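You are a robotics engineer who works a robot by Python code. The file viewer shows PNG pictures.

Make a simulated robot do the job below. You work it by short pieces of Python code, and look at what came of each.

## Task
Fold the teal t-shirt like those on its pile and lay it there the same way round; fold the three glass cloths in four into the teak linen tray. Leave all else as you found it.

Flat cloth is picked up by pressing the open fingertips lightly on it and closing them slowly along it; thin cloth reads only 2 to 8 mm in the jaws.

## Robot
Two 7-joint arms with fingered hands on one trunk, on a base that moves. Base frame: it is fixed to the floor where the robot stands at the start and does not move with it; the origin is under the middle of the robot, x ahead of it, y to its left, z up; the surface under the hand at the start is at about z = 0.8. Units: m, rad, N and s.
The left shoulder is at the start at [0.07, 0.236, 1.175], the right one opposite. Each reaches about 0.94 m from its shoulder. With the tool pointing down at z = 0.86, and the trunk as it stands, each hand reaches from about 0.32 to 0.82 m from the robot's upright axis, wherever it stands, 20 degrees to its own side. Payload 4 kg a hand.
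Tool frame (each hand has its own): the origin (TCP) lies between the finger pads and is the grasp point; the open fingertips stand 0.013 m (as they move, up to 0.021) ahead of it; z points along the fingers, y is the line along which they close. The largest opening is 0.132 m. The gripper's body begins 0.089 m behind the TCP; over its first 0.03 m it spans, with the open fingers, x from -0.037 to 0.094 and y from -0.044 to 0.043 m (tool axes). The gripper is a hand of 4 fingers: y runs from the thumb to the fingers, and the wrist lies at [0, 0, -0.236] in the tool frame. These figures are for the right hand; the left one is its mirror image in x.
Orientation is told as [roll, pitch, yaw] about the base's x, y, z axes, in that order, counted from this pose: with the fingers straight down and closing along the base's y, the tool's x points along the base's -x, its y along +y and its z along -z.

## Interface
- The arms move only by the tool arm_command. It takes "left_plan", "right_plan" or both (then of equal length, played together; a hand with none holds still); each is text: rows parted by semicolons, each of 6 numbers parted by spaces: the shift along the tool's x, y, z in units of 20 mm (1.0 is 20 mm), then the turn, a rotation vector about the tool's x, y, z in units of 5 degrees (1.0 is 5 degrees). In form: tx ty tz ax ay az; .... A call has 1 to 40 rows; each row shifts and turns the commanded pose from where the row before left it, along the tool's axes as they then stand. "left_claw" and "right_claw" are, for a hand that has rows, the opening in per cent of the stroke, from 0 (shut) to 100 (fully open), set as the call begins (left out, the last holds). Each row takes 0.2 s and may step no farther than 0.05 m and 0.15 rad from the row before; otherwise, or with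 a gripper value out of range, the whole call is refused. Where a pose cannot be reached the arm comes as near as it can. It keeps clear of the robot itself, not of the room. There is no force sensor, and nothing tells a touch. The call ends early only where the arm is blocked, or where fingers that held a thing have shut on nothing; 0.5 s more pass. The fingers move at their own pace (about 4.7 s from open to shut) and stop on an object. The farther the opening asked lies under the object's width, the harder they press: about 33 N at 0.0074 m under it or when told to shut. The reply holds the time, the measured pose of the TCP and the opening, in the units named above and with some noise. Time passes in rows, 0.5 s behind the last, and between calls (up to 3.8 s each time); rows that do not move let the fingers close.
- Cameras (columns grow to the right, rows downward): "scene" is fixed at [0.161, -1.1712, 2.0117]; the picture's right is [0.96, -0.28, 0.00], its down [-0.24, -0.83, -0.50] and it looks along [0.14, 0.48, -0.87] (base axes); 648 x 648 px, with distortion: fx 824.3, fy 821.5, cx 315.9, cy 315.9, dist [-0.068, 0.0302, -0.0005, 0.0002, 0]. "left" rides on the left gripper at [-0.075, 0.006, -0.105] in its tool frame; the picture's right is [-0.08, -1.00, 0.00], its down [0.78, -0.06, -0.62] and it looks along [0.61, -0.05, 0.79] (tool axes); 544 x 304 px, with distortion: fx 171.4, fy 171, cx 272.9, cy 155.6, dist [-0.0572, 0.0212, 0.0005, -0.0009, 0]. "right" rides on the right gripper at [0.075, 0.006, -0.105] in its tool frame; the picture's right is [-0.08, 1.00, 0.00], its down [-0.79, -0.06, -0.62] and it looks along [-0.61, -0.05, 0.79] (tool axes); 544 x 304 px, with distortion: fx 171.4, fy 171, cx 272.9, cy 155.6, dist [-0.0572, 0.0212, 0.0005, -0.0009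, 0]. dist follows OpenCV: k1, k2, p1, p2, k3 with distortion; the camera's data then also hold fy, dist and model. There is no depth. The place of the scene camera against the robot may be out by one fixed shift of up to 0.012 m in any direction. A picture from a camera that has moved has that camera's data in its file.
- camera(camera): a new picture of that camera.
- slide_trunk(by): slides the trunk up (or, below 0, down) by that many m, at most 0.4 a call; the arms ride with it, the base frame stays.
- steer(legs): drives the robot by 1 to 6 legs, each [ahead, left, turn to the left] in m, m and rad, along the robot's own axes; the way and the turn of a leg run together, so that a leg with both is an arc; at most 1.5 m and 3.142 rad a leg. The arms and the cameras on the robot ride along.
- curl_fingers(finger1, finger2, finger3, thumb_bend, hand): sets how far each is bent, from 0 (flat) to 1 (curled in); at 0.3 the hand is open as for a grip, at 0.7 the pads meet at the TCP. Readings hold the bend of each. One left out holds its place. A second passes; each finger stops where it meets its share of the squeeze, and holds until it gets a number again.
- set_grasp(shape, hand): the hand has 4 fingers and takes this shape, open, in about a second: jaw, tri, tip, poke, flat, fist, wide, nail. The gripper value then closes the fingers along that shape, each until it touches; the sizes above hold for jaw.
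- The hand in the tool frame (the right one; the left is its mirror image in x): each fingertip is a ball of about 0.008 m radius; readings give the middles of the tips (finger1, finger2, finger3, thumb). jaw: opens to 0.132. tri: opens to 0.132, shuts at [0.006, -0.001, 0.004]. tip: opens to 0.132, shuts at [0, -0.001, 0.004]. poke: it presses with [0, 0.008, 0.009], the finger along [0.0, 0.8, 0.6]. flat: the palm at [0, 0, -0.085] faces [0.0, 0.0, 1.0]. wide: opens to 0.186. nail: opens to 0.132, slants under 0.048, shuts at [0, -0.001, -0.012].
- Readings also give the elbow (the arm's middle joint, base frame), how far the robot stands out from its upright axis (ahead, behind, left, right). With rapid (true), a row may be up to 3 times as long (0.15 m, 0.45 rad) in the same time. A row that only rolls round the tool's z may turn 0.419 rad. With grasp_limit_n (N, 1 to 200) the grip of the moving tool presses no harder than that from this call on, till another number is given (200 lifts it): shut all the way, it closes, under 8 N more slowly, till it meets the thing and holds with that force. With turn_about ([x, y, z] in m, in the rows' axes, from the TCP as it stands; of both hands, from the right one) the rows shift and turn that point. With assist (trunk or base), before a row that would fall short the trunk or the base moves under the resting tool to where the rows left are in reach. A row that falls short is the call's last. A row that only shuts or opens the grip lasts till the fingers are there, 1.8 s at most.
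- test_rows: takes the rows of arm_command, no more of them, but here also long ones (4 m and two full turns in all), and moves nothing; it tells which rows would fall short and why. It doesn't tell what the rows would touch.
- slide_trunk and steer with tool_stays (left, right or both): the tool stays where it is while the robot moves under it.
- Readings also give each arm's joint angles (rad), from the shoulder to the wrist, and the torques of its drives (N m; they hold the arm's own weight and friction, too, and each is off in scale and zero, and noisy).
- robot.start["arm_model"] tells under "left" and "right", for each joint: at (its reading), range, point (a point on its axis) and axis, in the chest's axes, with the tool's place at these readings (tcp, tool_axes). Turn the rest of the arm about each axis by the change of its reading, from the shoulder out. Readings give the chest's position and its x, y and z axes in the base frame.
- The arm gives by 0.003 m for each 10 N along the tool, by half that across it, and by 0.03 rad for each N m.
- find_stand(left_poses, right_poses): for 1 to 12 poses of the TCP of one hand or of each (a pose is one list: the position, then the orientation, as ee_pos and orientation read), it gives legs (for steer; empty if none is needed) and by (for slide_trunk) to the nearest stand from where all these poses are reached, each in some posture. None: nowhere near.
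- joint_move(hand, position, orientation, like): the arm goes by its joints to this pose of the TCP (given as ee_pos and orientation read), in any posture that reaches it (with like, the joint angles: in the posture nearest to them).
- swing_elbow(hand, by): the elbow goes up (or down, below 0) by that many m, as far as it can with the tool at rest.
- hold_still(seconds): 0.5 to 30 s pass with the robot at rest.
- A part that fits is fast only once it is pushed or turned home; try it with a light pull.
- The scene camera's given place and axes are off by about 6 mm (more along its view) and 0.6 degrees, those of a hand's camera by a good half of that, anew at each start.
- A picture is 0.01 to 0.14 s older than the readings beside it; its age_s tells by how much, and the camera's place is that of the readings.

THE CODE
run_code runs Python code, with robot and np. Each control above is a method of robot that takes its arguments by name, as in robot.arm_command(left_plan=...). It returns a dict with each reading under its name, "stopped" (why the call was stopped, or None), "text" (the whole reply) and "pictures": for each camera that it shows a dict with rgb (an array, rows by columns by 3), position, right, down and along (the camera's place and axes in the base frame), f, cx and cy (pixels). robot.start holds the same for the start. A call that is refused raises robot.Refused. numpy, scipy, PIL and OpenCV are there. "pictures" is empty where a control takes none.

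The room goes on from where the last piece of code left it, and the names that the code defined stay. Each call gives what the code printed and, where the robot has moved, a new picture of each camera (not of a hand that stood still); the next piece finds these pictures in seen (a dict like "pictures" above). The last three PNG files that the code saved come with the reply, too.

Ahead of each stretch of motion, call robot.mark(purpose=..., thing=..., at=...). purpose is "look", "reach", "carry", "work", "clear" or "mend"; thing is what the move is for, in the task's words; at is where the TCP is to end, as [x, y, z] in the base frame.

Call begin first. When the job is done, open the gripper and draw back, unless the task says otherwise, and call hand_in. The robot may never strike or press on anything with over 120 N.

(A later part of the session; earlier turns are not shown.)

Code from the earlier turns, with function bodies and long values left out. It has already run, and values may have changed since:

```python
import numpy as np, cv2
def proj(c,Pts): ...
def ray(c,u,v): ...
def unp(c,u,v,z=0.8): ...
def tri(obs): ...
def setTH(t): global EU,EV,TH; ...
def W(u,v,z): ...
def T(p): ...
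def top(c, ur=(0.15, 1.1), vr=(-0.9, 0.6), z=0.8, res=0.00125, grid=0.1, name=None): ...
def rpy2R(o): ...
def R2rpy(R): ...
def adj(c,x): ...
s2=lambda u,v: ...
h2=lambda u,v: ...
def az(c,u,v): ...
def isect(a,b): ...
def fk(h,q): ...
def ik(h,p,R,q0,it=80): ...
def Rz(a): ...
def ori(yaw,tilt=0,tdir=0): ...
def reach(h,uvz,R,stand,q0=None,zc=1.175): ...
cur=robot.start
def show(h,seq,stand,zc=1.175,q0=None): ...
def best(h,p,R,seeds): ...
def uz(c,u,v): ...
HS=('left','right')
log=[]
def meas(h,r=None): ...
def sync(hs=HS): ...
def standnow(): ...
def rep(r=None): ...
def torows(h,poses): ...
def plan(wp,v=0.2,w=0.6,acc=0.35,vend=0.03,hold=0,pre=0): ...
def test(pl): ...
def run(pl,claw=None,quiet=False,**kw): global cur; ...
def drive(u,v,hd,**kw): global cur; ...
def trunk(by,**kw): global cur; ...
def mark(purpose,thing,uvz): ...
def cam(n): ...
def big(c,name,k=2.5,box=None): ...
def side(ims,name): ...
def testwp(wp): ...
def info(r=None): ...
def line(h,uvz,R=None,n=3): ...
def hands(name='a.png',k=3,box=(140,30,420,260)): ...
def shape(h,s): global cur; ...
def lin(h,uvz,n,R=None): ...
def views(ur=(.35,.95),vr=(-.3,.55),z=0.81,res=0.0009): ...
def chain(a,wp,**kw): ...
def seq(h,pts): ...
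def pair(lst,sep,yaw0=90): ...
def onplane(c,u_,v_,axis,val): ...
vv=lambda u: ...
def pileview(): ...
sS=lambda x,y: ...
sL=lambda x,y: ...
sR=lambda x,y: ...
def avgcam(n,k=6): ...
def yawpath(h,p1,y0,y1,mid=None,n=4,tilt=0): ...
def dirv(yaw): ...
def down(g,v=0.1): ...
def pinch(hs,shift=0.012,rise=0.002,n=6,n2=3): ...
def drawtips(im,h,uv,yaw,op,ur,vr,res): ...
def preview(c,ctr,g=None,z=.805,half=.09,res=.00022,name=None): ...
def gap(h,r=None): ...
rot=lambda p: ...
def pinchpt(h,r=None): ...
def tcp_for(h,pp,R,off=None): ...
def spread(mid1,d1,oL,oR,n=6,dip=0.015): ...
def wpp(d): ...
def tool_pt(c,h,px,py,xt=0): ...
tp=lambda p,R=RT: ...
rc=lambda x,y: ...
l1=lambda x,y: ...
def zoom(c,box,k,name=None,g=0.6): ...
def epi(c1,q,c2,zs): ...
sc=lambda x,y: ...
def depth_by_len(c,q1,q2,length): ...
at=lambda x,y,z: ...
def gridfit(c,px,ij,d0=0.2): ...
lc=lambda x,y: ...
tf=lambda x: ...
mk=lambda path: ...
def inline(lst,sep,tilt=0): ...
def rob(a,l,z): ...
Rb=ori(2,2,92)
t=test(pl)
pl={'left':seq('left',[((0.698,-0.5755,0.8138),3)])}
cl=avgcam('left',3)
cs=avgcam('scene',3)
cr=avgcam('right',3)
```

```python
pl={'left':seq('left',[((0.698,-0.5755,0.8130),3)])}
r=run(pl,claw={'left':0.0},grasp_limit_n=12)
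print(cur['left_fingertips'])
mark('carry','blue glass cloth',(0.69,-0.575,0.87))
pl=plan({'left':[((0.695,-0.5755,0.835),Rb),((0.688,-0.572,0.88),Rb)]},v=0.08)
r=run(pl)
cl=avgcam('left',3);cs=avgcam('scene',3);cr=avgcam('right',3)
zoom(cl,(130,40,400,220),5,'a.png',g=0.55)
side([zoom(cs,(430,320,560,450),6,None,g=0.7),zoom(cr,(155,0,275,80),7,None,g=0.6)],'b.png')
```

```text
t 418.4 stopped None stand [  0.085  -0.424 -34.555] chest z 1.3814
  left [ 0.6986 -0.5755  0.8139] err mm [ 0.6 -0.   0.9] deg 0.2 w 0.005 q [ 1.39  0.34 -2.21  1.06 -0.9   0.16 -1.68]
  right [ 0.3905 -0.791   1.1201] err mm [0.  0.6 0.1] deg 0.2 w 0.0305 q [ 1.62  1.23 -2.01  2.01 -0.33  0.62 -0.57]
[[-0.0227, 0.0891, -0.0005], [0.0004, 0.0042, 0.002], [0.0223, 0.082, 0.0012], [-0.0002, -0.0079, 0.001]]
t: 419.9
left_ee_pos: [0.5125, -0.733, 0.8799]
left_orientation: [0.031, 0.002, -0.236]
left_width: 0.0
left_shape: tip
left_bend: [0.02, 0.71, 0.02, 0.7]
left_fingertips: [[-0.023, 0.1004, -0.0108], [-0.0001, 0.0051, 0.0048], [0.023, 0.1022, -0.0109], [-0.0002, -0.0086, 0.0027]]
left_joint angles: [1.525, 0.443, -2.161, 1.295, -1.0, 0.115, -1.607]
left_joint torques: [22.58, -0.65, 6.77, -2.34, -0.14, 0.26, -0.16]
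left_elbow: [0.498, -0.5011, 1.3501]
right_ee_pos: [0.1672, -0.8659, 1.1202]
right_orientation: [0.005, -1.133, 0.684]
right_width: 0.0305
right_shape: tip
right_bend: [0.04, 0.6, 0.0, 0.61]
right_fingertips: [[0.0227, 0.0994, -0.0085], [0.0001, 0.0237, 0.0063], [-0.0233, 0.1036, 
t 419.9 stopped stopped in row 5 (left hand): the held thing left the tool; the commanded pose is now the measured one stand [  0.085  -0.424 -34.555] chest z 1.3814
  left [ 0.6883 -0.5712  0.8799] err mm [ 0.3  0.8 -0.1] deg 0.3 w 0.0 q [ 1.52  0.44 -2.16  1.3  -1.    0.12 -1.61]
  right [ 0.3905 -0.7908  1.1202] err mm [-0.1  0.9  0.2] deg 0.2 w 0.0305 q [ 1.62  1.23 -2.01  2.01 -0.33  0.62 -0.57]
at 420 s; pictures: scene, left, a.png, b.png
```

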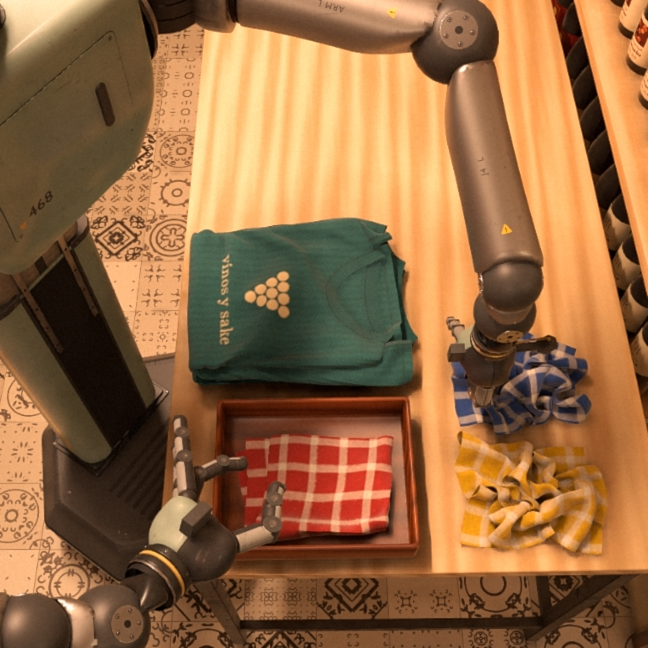

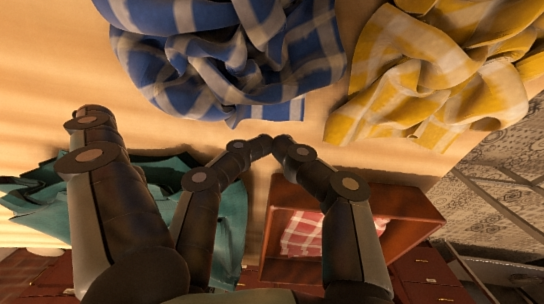

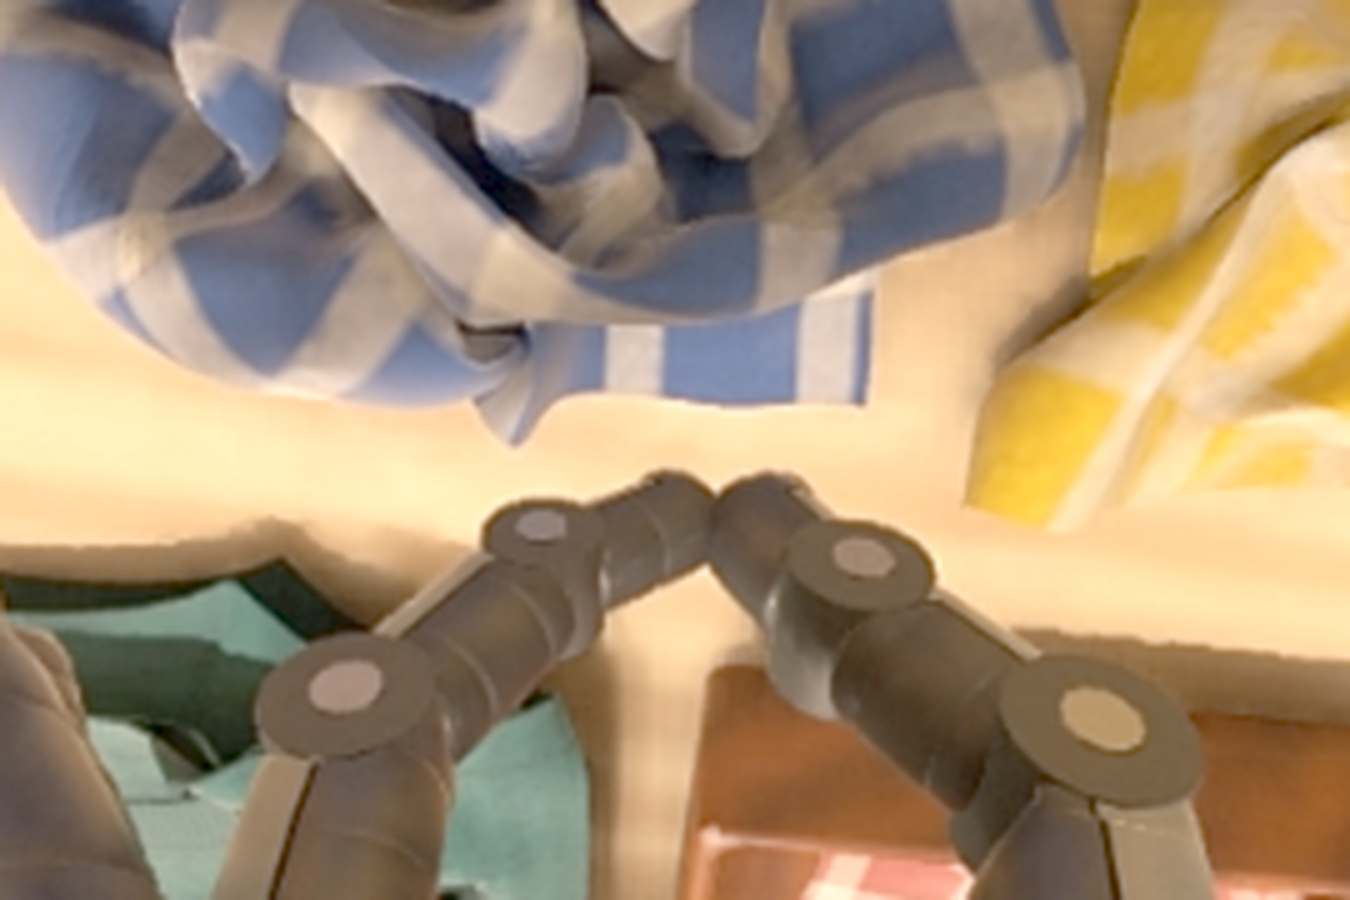

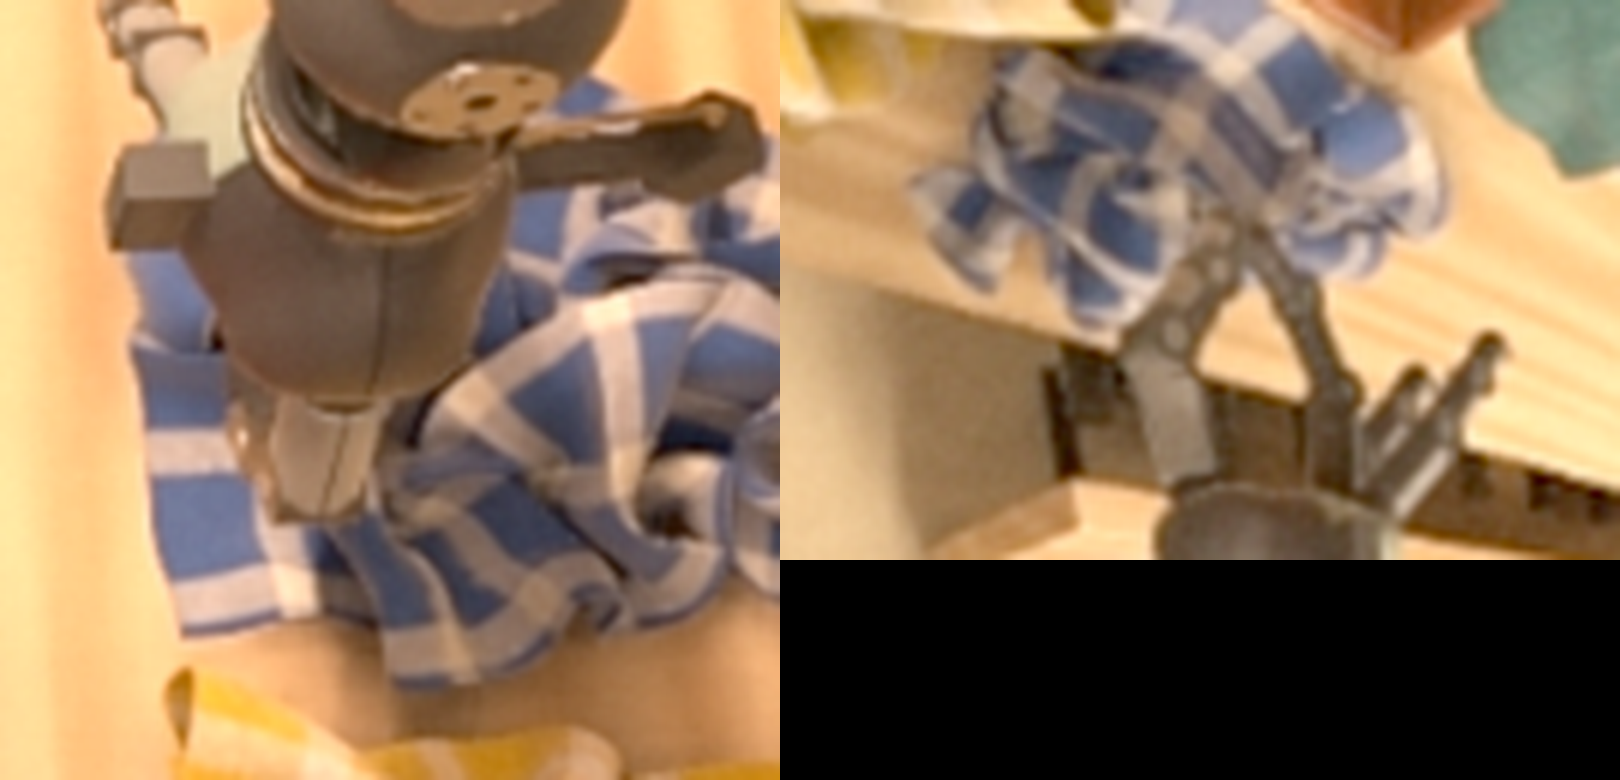

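```python
sync()
for r in log:
    if r['t']<200: continue
    s=''
    for h in HS:
        p=T(np.array(r[h+'_ee_pos']));ft=np.array(r[h+'_fingertips'])
        if p[2]<0.86:
            s+=' %s %s w%.4f f2 %s th %s idle %s'%(h[0],p.round(4),r[h+'_width'],ft[1][1:],ft[3][1:],ft[0][1:])
    if s: print(round(r['t'],1),s)
preview(cl,(0.70,-0.58),((0.698,-0.5755),2,0.038),z=0.807,half=0.08,res=0.0002,name='a.png')
```

```text
230.1  l [0.5102 0.1555 0.8428] w0.0100 f2 [-0.0054 -0.0003] th [-0.0234  0.001 ] idle [0.0779 0.0022] r [ 0.5711 -0.1571  0.8464] w0.0000 f2 [0.0063 0.0076] th [-0.0104  0.0051] idle [0.0785 0.0033]
234.4  l [0.5206 0.1587 0.8332] w0.0100 f2 [-0.0054 -0.0003] th [-0.0234  0.001 ] idle [0.0779 0.0022] r [ 0.5834 -0.1587  0.8347] w0.0000 f2 [0.0063 0.0076] th [-0.0104  0.0051] idle [0.0785 0.0033]
241.5  l [0.5506 0.1559 0.8387] w0.0408 f2 [0.0297 0.0055] th [-0.031   0.0045] idle [ 0.1011 -0.0112]
243.0  l [0.5272 0.162  0.8492] w0.0408 f2 [0.0297 0.0055] th [-0.031   0.0045] idle [ 0.1011 -0.0112]
247.1  l [0.5699 0.1779 0.8565] w0.0283 f2 [0.0218 0.0045] th [-0.0246  0.0042] idle [ 0.1029 -0.0111]
248.4  l [0.5508 0.1685 0.8238] w0.0283 f2 [0.0218 0.0045] th [-0.0246  0.0042] idle [ 0.1029 -0.0111]
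251.5  l [0.5514 0.1679 0.8241] w0.0000 f2 [0.0061 0.0065] th [-0.006   0.0023] idle [0.0825 0.0027]
255.9  l [0.5748 0.1474 0.8279] w0.0000 f2 [0.0069 0.0077] th [-0.0036  0.0007] idle [0.0784 0.0025]
259.9  l [0.5629 0.121  0.8505] w0.0000 f2 [0.0092 0.0095] th [-0.0035  0.0001] idle [0.0784 0.0025]
261.4  l [0.5697 0.1537 0.8476] w0.0000 f2 [0.0083 0.0089] th [-0.0035  0.0001] idle [0.0784 0.0025]
266.4  r [ 0.5795 -0.1322  0.8197] w0.0408 f2 [0.0286 0.0046] th [-0.0284  0.0027] idle [ 0.1031 -0.0128]
268.5  r [ 0.5793 -0.1316  0.8185] w0.0100 f2 [0.0087 0.0044] th [-0.0134  0.0027] idle [ 0.092  -0.0044]
270.0  r [ 0.5793 -0.1316  0.8184] w0.0075 f2 [0.0074 0.0038] th [-0.0111  0.0019] idle [0.0813 0.0027]
271.3  r [ 0.579  -0.1274  0.8494] w0.0065 f2 [0.0074 0.0045] th [-0.0111  0.0019] idle [0.078  0.0041]
365.1  l [0.5446 0.0849 0.8365] w0.0000 f2 [0.0071 0.0068] th [-0.0069  0.0041] idle [0.0769 0.0032] r [ 0.571  -0.1419  0.8369] w0.0030 f2 [0.0098 0.0054] th [-0.009   0.0023] idle [0.078  0.0041]
371.8  l [0.5461 0.0845 0.8345] w0.0000 f2 [0.0071 0.0068] th [-0.0069  0.0041] idle [0.0769 0.0032] r [ 0.5732 -0.1413  0.8347] w0.0030 f2 [0.0098 0.0054] th [-0.009   0.0023] idle [0.078  0.0041]
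376.8  l [0.5604 0.0856 0.8331] w0.0000 f2 [0.0071 0.0068] th [-0.0069  0.0041] idle [0.0769 0.0032] r [ 0.5884 -0.141   0.8339] w0.0030 f2 [0.0088 0.004 ] th [-0.009   0.0023] idle [0.078  0.0041]
384.4  r [ 0.5248 -0.043   0.844 ] w0.0440 f2 [0.0304 0.0048] th [-0.0321  0.0032] idle [ 0.1019 -0.0119]
385.9  l [ 0.7093 -0.0249  0.8167] w0.0460 f2 [0.0297 0.0059] th [-0.0311  0.0026] idle [ 0.1024 -0.0121] r [ 0.5224 -0.0475  0.8185] w0.0447 f2 [0.0304 0.0048] th [-0.0321  0.0032] idle [ 0.1019 -0.0119]
388.0  l [ 0.7102 -0.0241  0.8157] w0.0105 f2 [0.0099 0.0037] th [-0.0136  0.0024] idle [ 0.0915 -0.0021] r [ 0.5227 -0.0473  0.8173] w0.0100 f2 [0.0096 0.0037] th [-0.0128  0.002 ] idle [ 0.0925 -0.0039]
389.4  l [ 0.7101 -0.0244  0.8159] w0.0073 f2 [0.0069 0.0031] th [-0.0107  0.0019] idle [0.0854 0.0005] r [ 0.5237 -0.047   0.8169] w0.0075 f2 [0.0065 0.0031] th [-0.0107  0.0009] idle [0.0853 0.0006]
390.5  l [ 0.709  -0.0238  0.8432] w0.0070 f2 [0.0069 0.0031] th [-0.0107  0.0019] idle [ 0.0879 -0.0019] r [ 0.5264 -0.0471  0.8448] w0.0075 f2 [0.0065 0.0031] th [-0.0107  0.0009] idle [0.0853 0.0006]
404.6  l [ 0.5376 -0.75    0.8412] w0.0070 f2 [0.0069 0.0031] th [-0.0107  0.0019] idle [ 0.0879 -0.0019] r [ 0.3587 -0.7487  0.8428] w0.0075 f2 [0.0065 0.0031] th [-0.0107  0.0009] idle [0.0853 0.0006]
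405.6  l [ 0.5383 -0.7506  0.8336] w0.0070 f2 [0.0069 0.0031] th [-0.0107  0.0019] idle [ 0.0879 -0.0019] r [ 0.3592 -0.7489  0.8369] w0.0073 f2 [0.0065 0.0031] th [-0.0107  0.0009] idle [0.0853 0.0006]
414.5  l [ 0.6987 -0.576   0.8159] w0.0365 f2 [0.0271 0.005 ] th [-0.028   0.0037] idle [ 0.1021 -0.0124]
416.2  l [ 0.6985 -0.5752  0.8139] w0.0105 f2 [0.0081 0.0031] th [-0.0106  0.0013] idle [ 0.0865 -0.0005]
418.4  l [ 0.6986 -0.5755  0.8139] w0.0050 f2 [0.0042 0.002 ] th [-0.0079  0.001 ] idle [ 0.0891 -0.0005]
at 420 s; pictures: a.png
```

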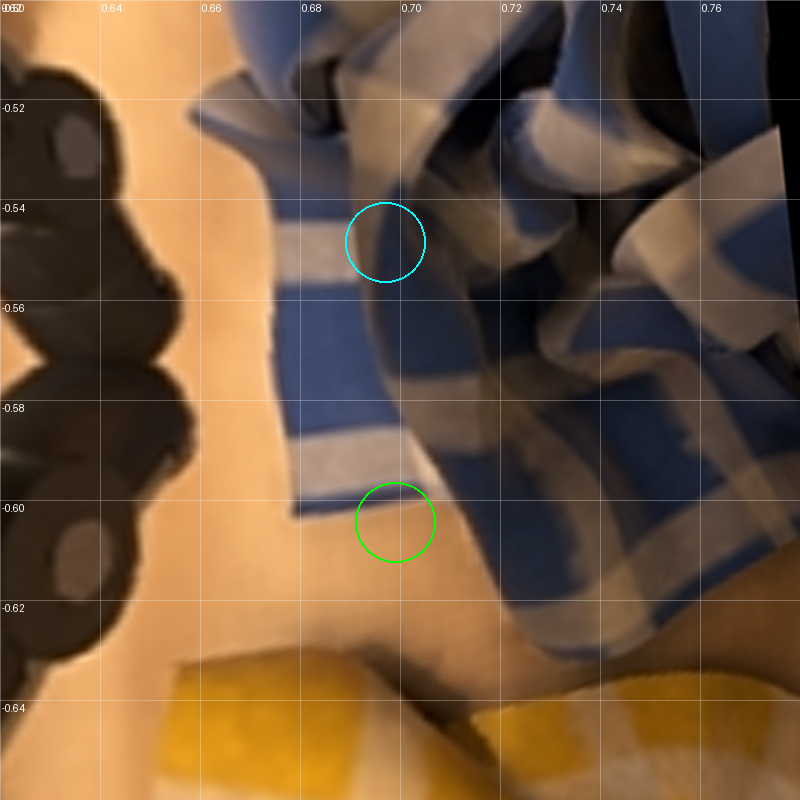

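```python
Rb=ori(4,1,94)
mark('mend','blue glass cloth',(0.693,-0.564,0.812))
pl=plan({'left':[((0.690,-0.567,0.865),Rb),((0.691,-0.5645,0.84),Rb)]},v=0.035)
print(len(pl['left']))
r=run(pl,claw={'left':0.041},grasp_limit_n=20)
cl=avgcam('left',3)
preview(cl,(0.70,-0.57),((0.693,-0.564),4,0.040),z=0.807,half=0.07,res=0.0002,name='a.png')
zoom(cl,(130,60,400,220),5,'b.png',g=0.55)
print(cur['left_fingertips'])
```

```text
6
t 421.5 stopped None stand [  0.085  -0.424 -34.555] chest z 1.3814
  left [ 0.691  -0.565   0.8394] err mm [ 0.  -0.5 -0.6] deg 0.1 w 0.0395 q [ 1.44  0.44 -2.17  1.22 -0.93  0.1  -1.61]
  right [ 0.3907 -0.7908  1.1201] err mm [ 0.2 -0.  -0.1] deg 0.0 w 0.0305 q [ 1.62  1.23 -2.01  2.01 -0.33  0.62 -0.57]
[[-0.0226, 0.1, -0.0104], [-0.0001, 0.0275, 0.0062], [0.0228, 0.0993, -0.0101], [-0.0001, -0.0296, 0.004]]
at 422 s; pictures: scene, left, a.png, b.png
```

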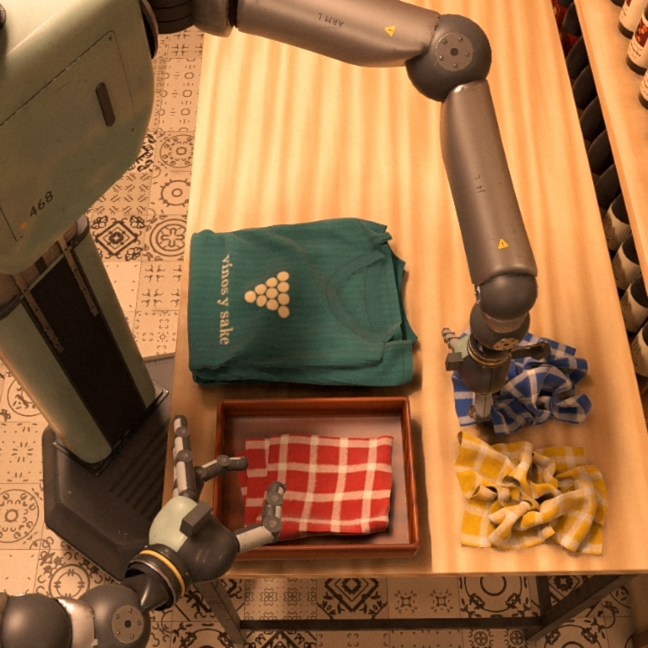

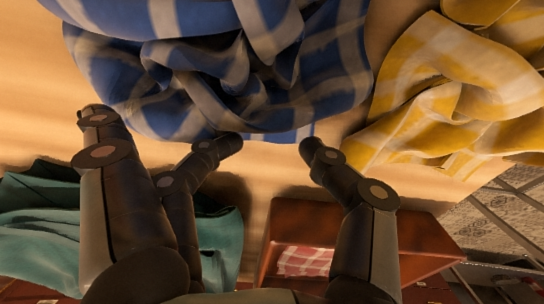

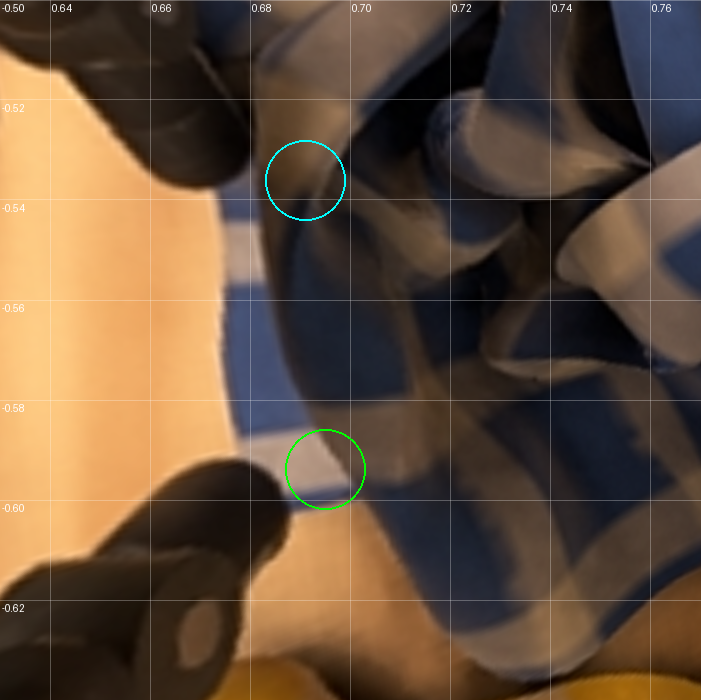

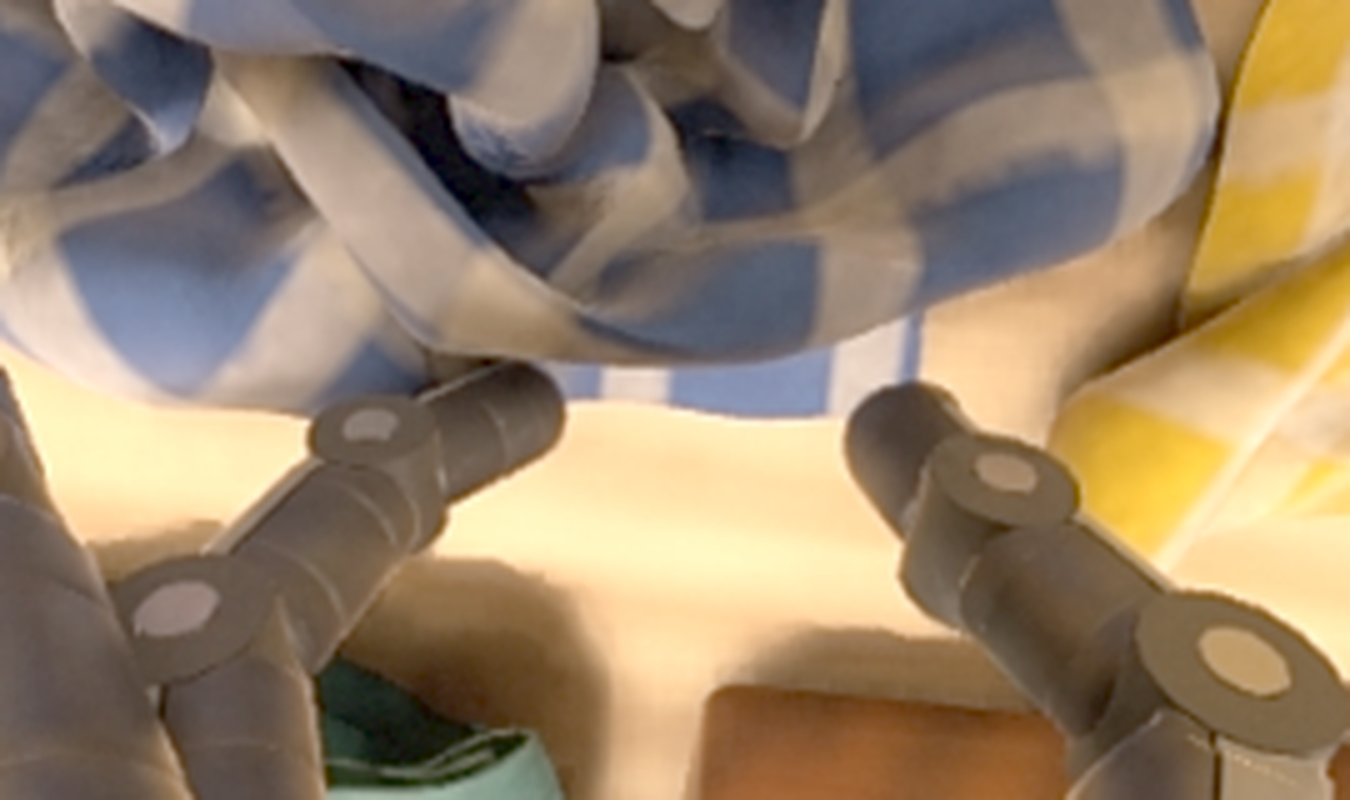

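```python
pl=plan({'left':[((0.6915,-0.564,0.825),Rb),((0.693,-0.5635,0.8118),Rb)]},v=0.06,vend=0.015)
r=run(pl);print(cur['left_fingertips'])
pl={'left':seq('left',[((0.693,-0.5635,0.8108),3)])}
r=run(pl,claw={'left':0.02},grasp_limit_n=15);print(cur['left_fingertips'])
cl=avgcam('left',3);cs=avgcam('scene',3);cr=avgcam('right',3)
zoom(cl,(130,60,400,220),5,'a.png',g=0.55)
side([zoom(cs,(440,350,540,450),7,None,g=0.7),zoom(cr,(165,0,265,60),8,None,g=0.6)],'b.png')
```

```text
t 422.5 stopped None stand [  0.085  -0.424 -34.555] chest z 1.3819
  left [ 0.6933 -0.564   0.8154] err mm [ 0.3 -0.5  3.6] deg 0.2 w 0.0405 q [ 1.39  0.4  -2.18  1.14 -0.89  0.11 -1.64]
  right [ 0.3895 -0.7905  1.1205] err mm [-1.   0.2  0.3] deg 0.1 w 0.0305 q [ 1.62  1.23 -2.01  2.01 -0.33  0.62 -0.57]
[[-0.0226, 0.1, -0.0104], [0.0001, 0.0292, 0.005], [0.0228, 0.0993, -0.0101], [0.0, -0.0299, 0.0036]]
t 424.4 stopped None stand [  0.085  -0.424 -34.555] chest z 1.3817
  left [ 0.6937 -0.5645  0.8135] err mm [ 0.7 -1.   2.7] deg 0.3 w 0.0147 q [ 1.39  0.4  -2.18  1.13 -0.89  0.11 -1.64]
  right [ 0.3903 -0.7911  1.1203] err mm [-0.1 -0.3  0.1] deg 0.1 w 0.0305 q [ 1.62  1.23 -2.01  2.01 -0.33  0.62 -0.57]
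[[-0.0222, 0.0884, -0.0012], [0.0001, 0.0078, 0.0026], [0.0229, 0.0856, 0.0018], [0.0, -0.0126, 0.0003]]
at 425 s; pictures: scene, left, a.png, b.png
```

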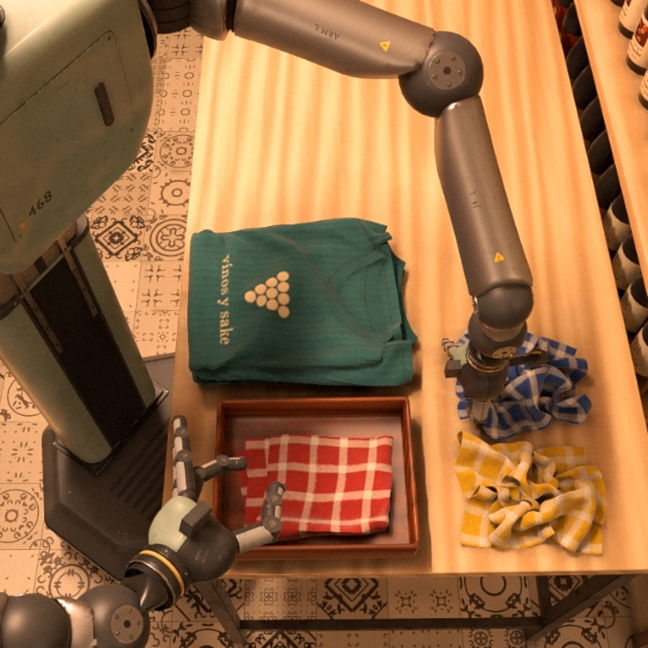

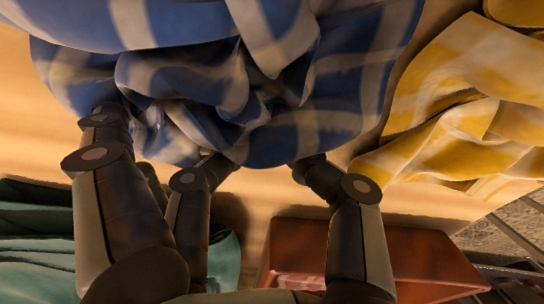

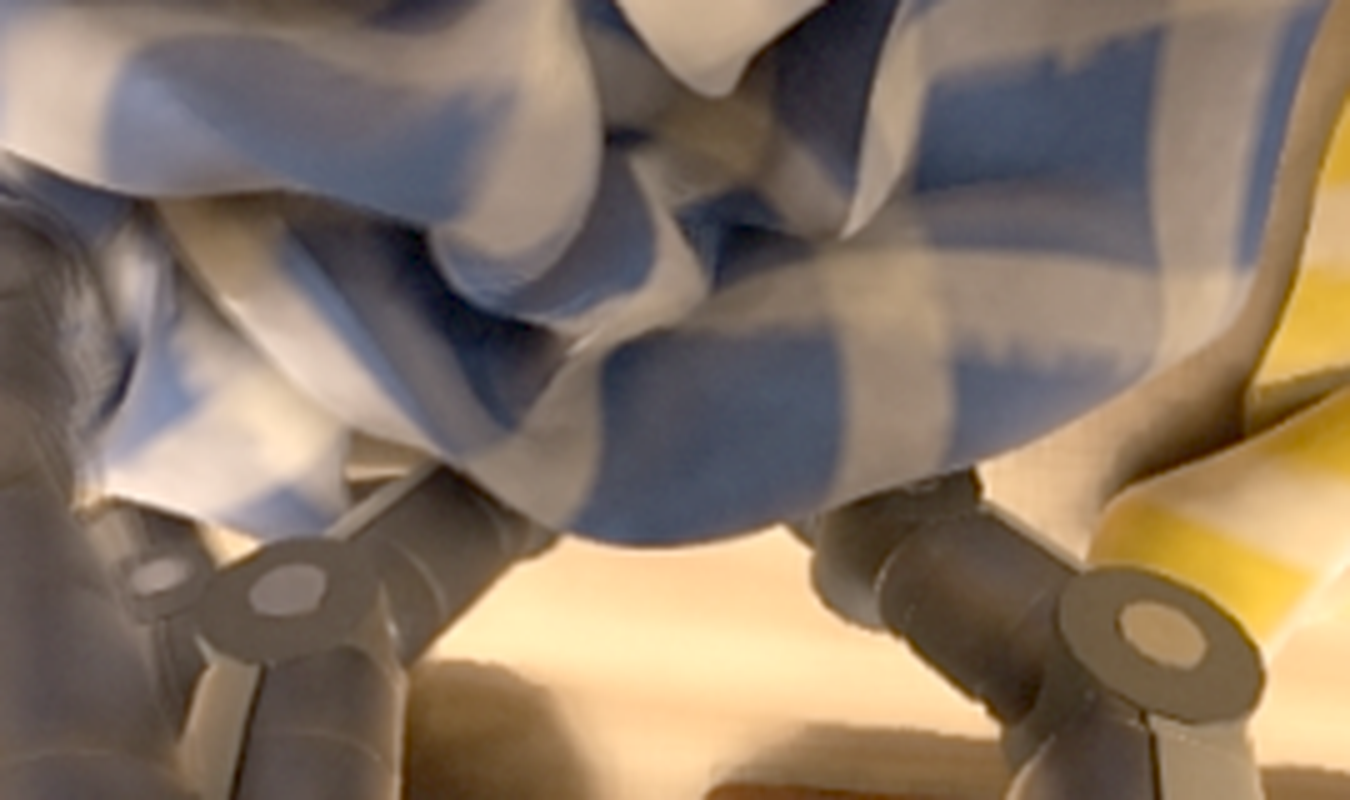

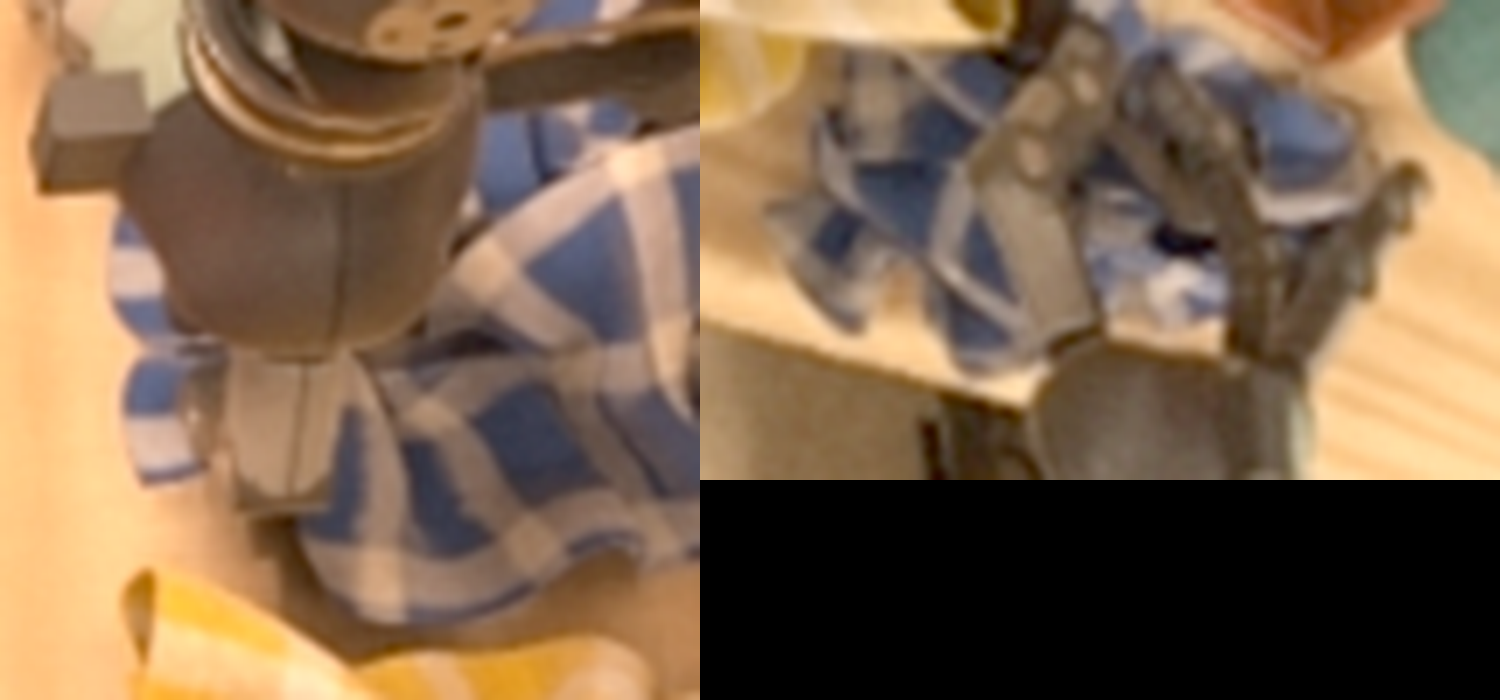

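```python
pl={'left':seq('left',[((0.693,-0.5635,0.8118),2)])}
r=run(pl,claw={'left':0.0},grasp_limit_n=15);print(cur['left_fingertips'])
ft=np.array(cur['left_fingertips'])
if ft[1,1]-ft[3,1]>0.0155:
    mark('carry','blue glass cloth',(0.685,-0.562,0.89))
    pl=plan({'left':[((0.690,-0.5635,0.835),Rb),((0.685,-0.560,0.89),Rb)]},v=0.08)
    r=run(pl);print(cur['left_fingertips'])
cl=avgcam('left',3);cs=avgcam('scene',3);cr=avgcam('right',3)
zoom(cl,(130,40,400,220),5,'a.png',g=0.55)
side([zoom(cs,(430,320,560,450),6,None,g=0.7),zoom(cr,(155,0,275,80),7,None,g=0.6)],'b.png')
```

```text
t 426.2 stopped None stand [  0.085  -0.424 -34.555] chest z 1.3816
  left [ 0.6936 -0.5645  0.8136] err mm [ 0.6 -1.   1.8] deg 0.3 w 0.0095 q [ 1.39  0.4  -2.18  1.14 -0.89  0.11 -1.64]
  right [ 0.3903 -0.7911  1.1203] err mm [-0.1 -0.3  0.1] deg 0.1 w 0.0305 q [ 1.62  1.23 -2.01  2.01 -0.33  0.62 -0.57]
[[-0.0227, 0.0876, -0.0014], [0.0003, 0.0055, 0.0022], [0.0234, 0.0841, 0.0005], [0.0006, -0.0114, 0.001]]
t 427.9 stopped None stand [  0.085  -0.424 -34.555] chest z 1.3816
  left [ 0.6851 -0.5596  0.8903] err mm [0.1 0.4 0.3] deg 0.2 w 0.0085 q [ 1.54  0.51 -2.13  1.38 -1.01  0.08 -1.57]
  right [ 0.3906 -0.7907  1.1203] err mm [0.2 0.1 0.1] deg 0.0 w 0.0305 q [ 1.62  1.23 -2.01  2.01 -0.33  0.62 -0.57]
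[[-0.0236, 0.0852, 0.0001], [0.0003, 0.0055, 0.0022], [0.0236, 0.0784, 0.004], [0.0004, -0.0107, 0.0014]]
at 428 s; pictures: scene, left, a.png, b.png
```

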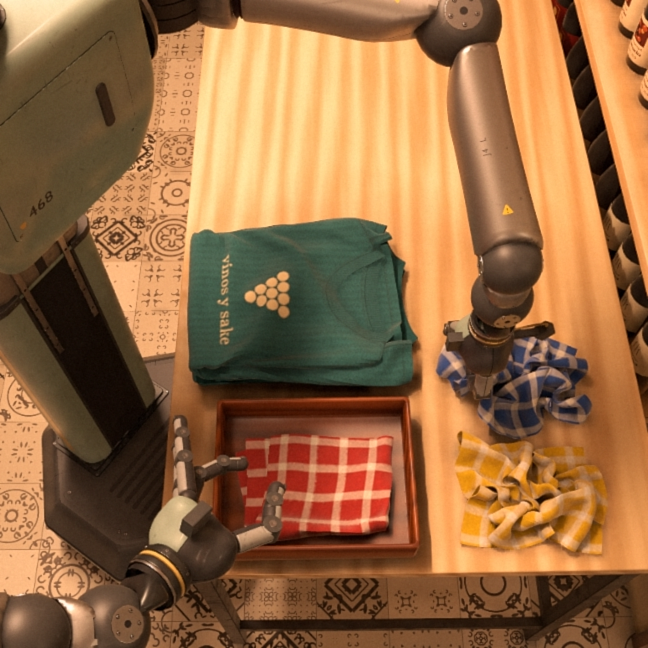

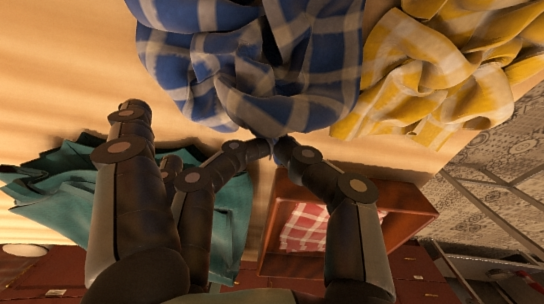

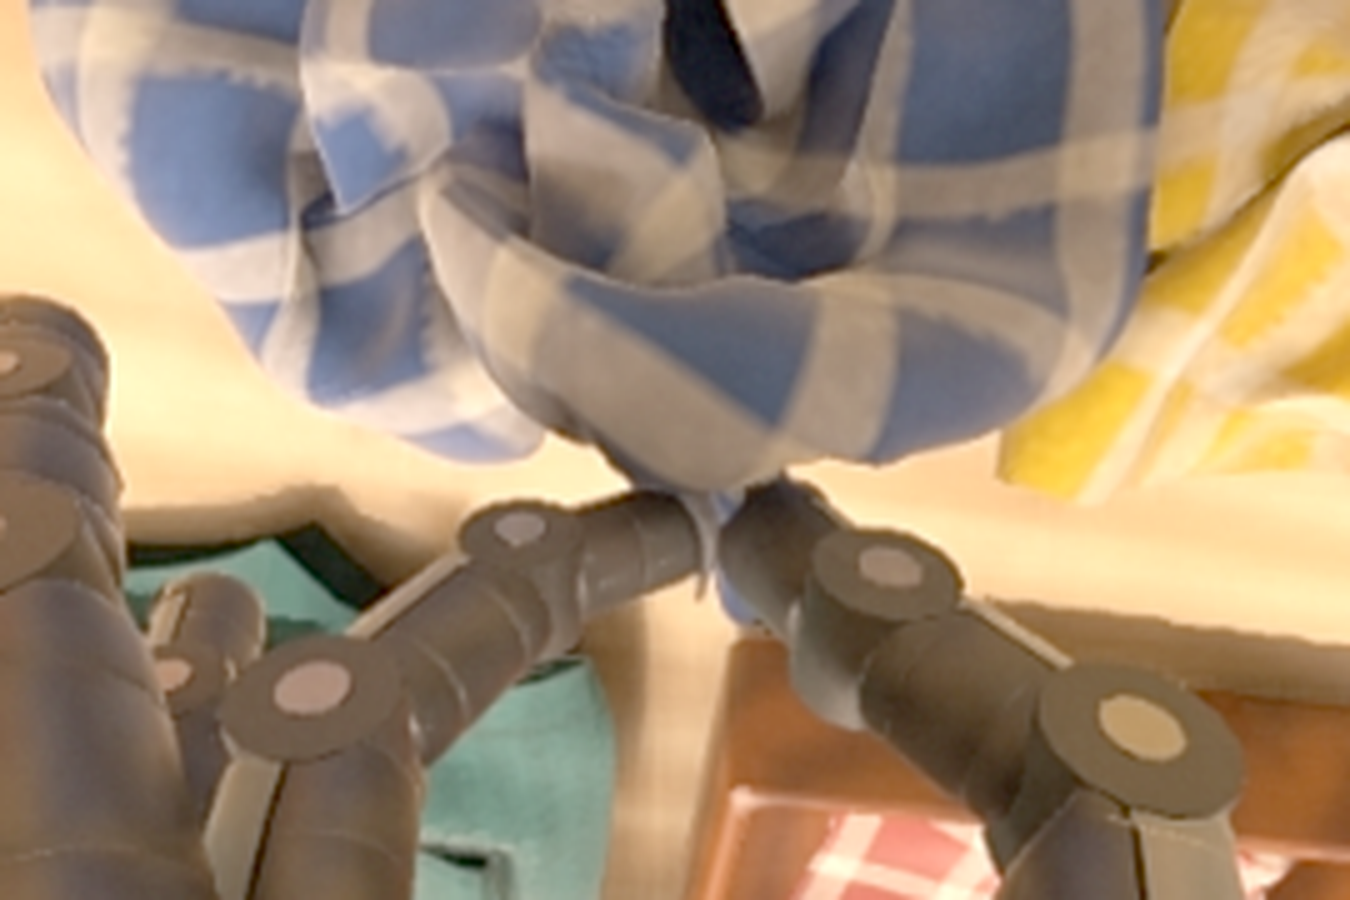

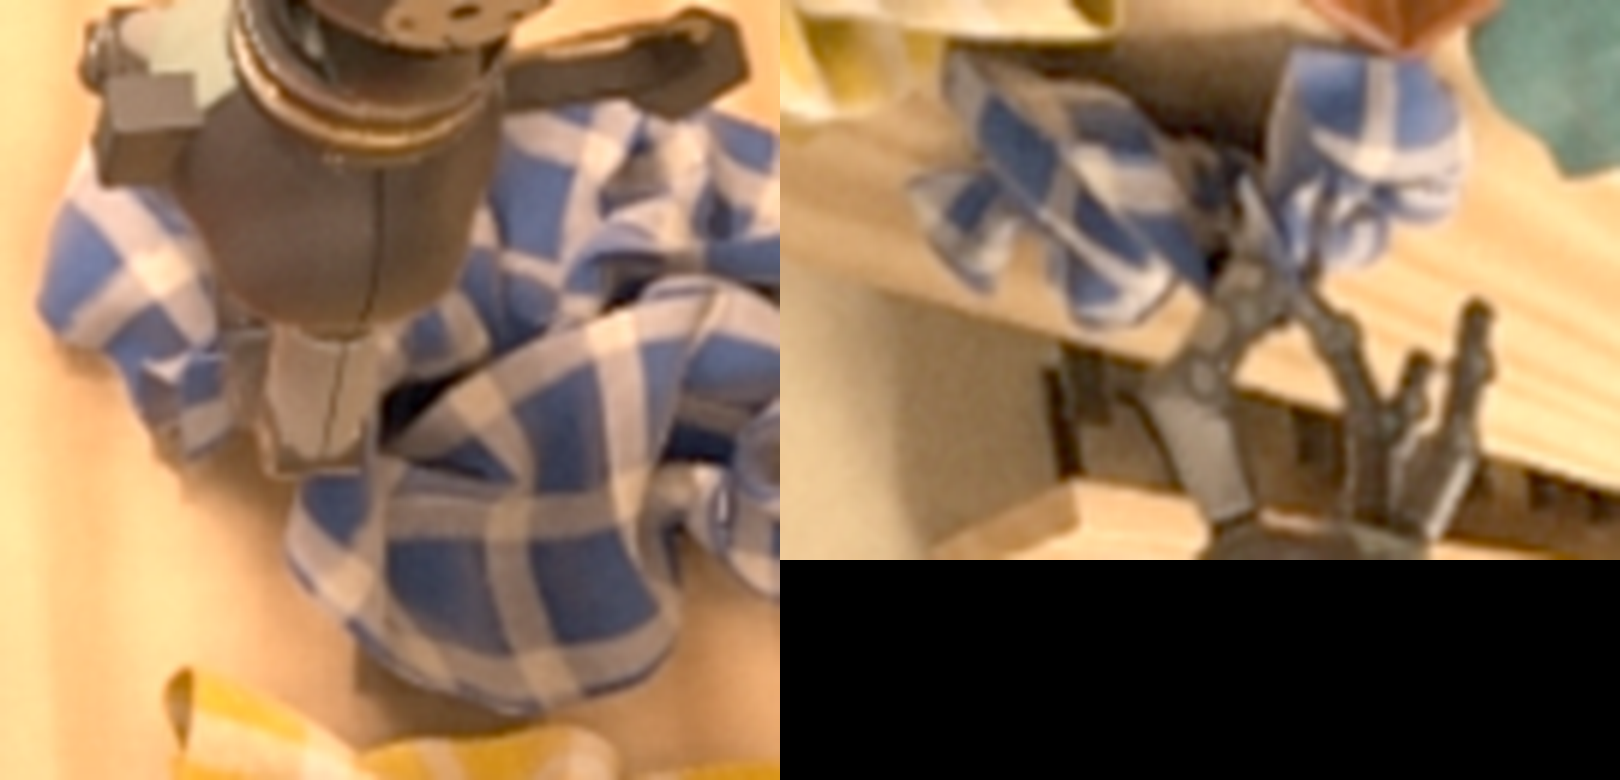

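```python
mark('carry','blue glass cloth',(0.72,-0.52,1.37))
pl=plan({'left':[((0.705,-0.545,1.02),Rb),((0.73,-0.525,1.2),Rb),((0.725,-0.52,1.37),Rb)]},v=0.2,acc=0.3)
t=test(pl);print(t['text'][:300])
if 'short' not in t['text']:
    r=run(pl);print(cur['left_fingertips'])
cl=avgcam('left',3);cs=avgcam('scene',3);cr=avgcam('right',3)
side([big(cl,None,1.7),big(cr,None,1.7)],'a.png')
```

```text
16 rows: every row is in reach
left fingertips at the last pose, as now bent (base frame): [[0.6, -0.613, 1.372], [0.562, -0.687, 1.367], [0.554, -0.612, 1.367], [0.559, -0.703, 1.368]]
every row is in reach
left fingertips at the last pose, as now bent (base frame): [[0.6, -0.613, 1.372], [0.562, -0.687, 1.367], [0.554, -0.612, 1.367], [0.559, -0.703, 1.368]]
t 432.2 stopped None stand [  0.085  -0.424 -34.555] chest z 1.3817
  left [ 0.7245 -0.5194  1.3702] err mm [-0.5  0.6  0.2] deg 0.2 w 0.0073 q [ 2.54  0.3  -2.57  1.26 -1.44  1.02 -1.95]
  right [ 0.3906 -0.7909  1.1202] err mm [ 0.1 -0.2  0. ] deg 0.0 w 0.0305 q [ 1.62  1.23 -2.01  2.01 -0.33  0.62 -0.57]
[[-0.0232, 0.0778, 0.0043], [0.0003, 0.0055, 0.0022], [0.0236, 0.0784, 0.004], [0.0004, -0.0107, 0.0014]]
at 433 s; pictures: scene, left, a.png
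```

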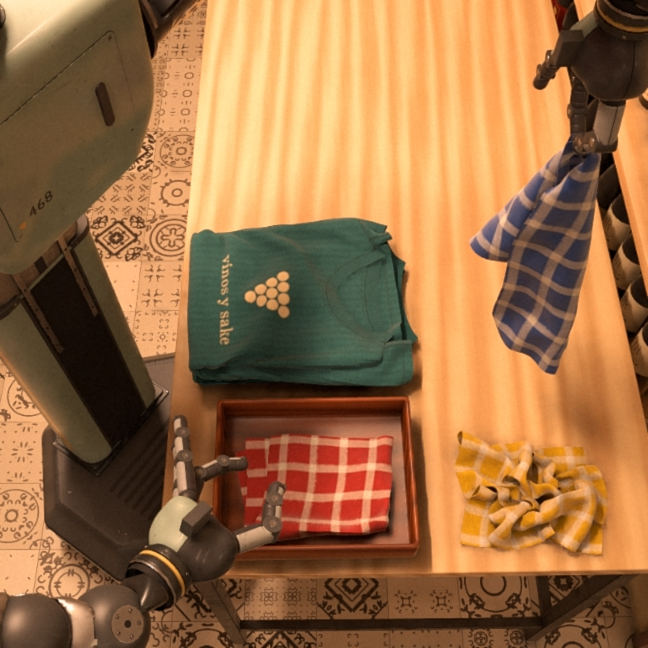

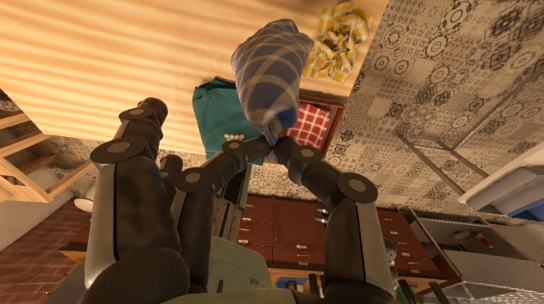

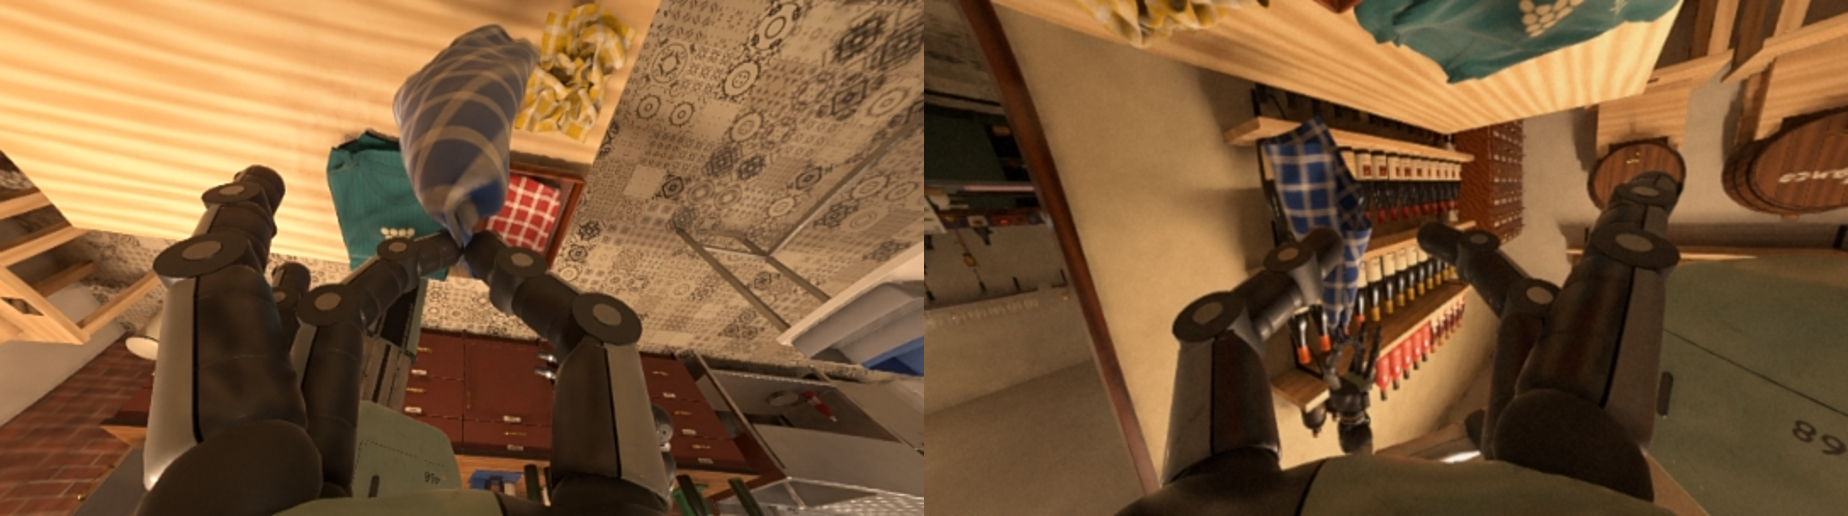

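```python
cl=avgcam('left',4);cs=avgcam('scene',4);cr=avgcam('right',4)
zoom(cs,(450,100,648,390),4,'a.png',g=0.7)
zoom(cr,(180,50,300,230),6,'b.png',g=0.55)
zoom(cl,(210,0,340,170),6,'c.png',g=0.55)
```

```text
at 438 s; pictures: a.png, b.png, c.png
```

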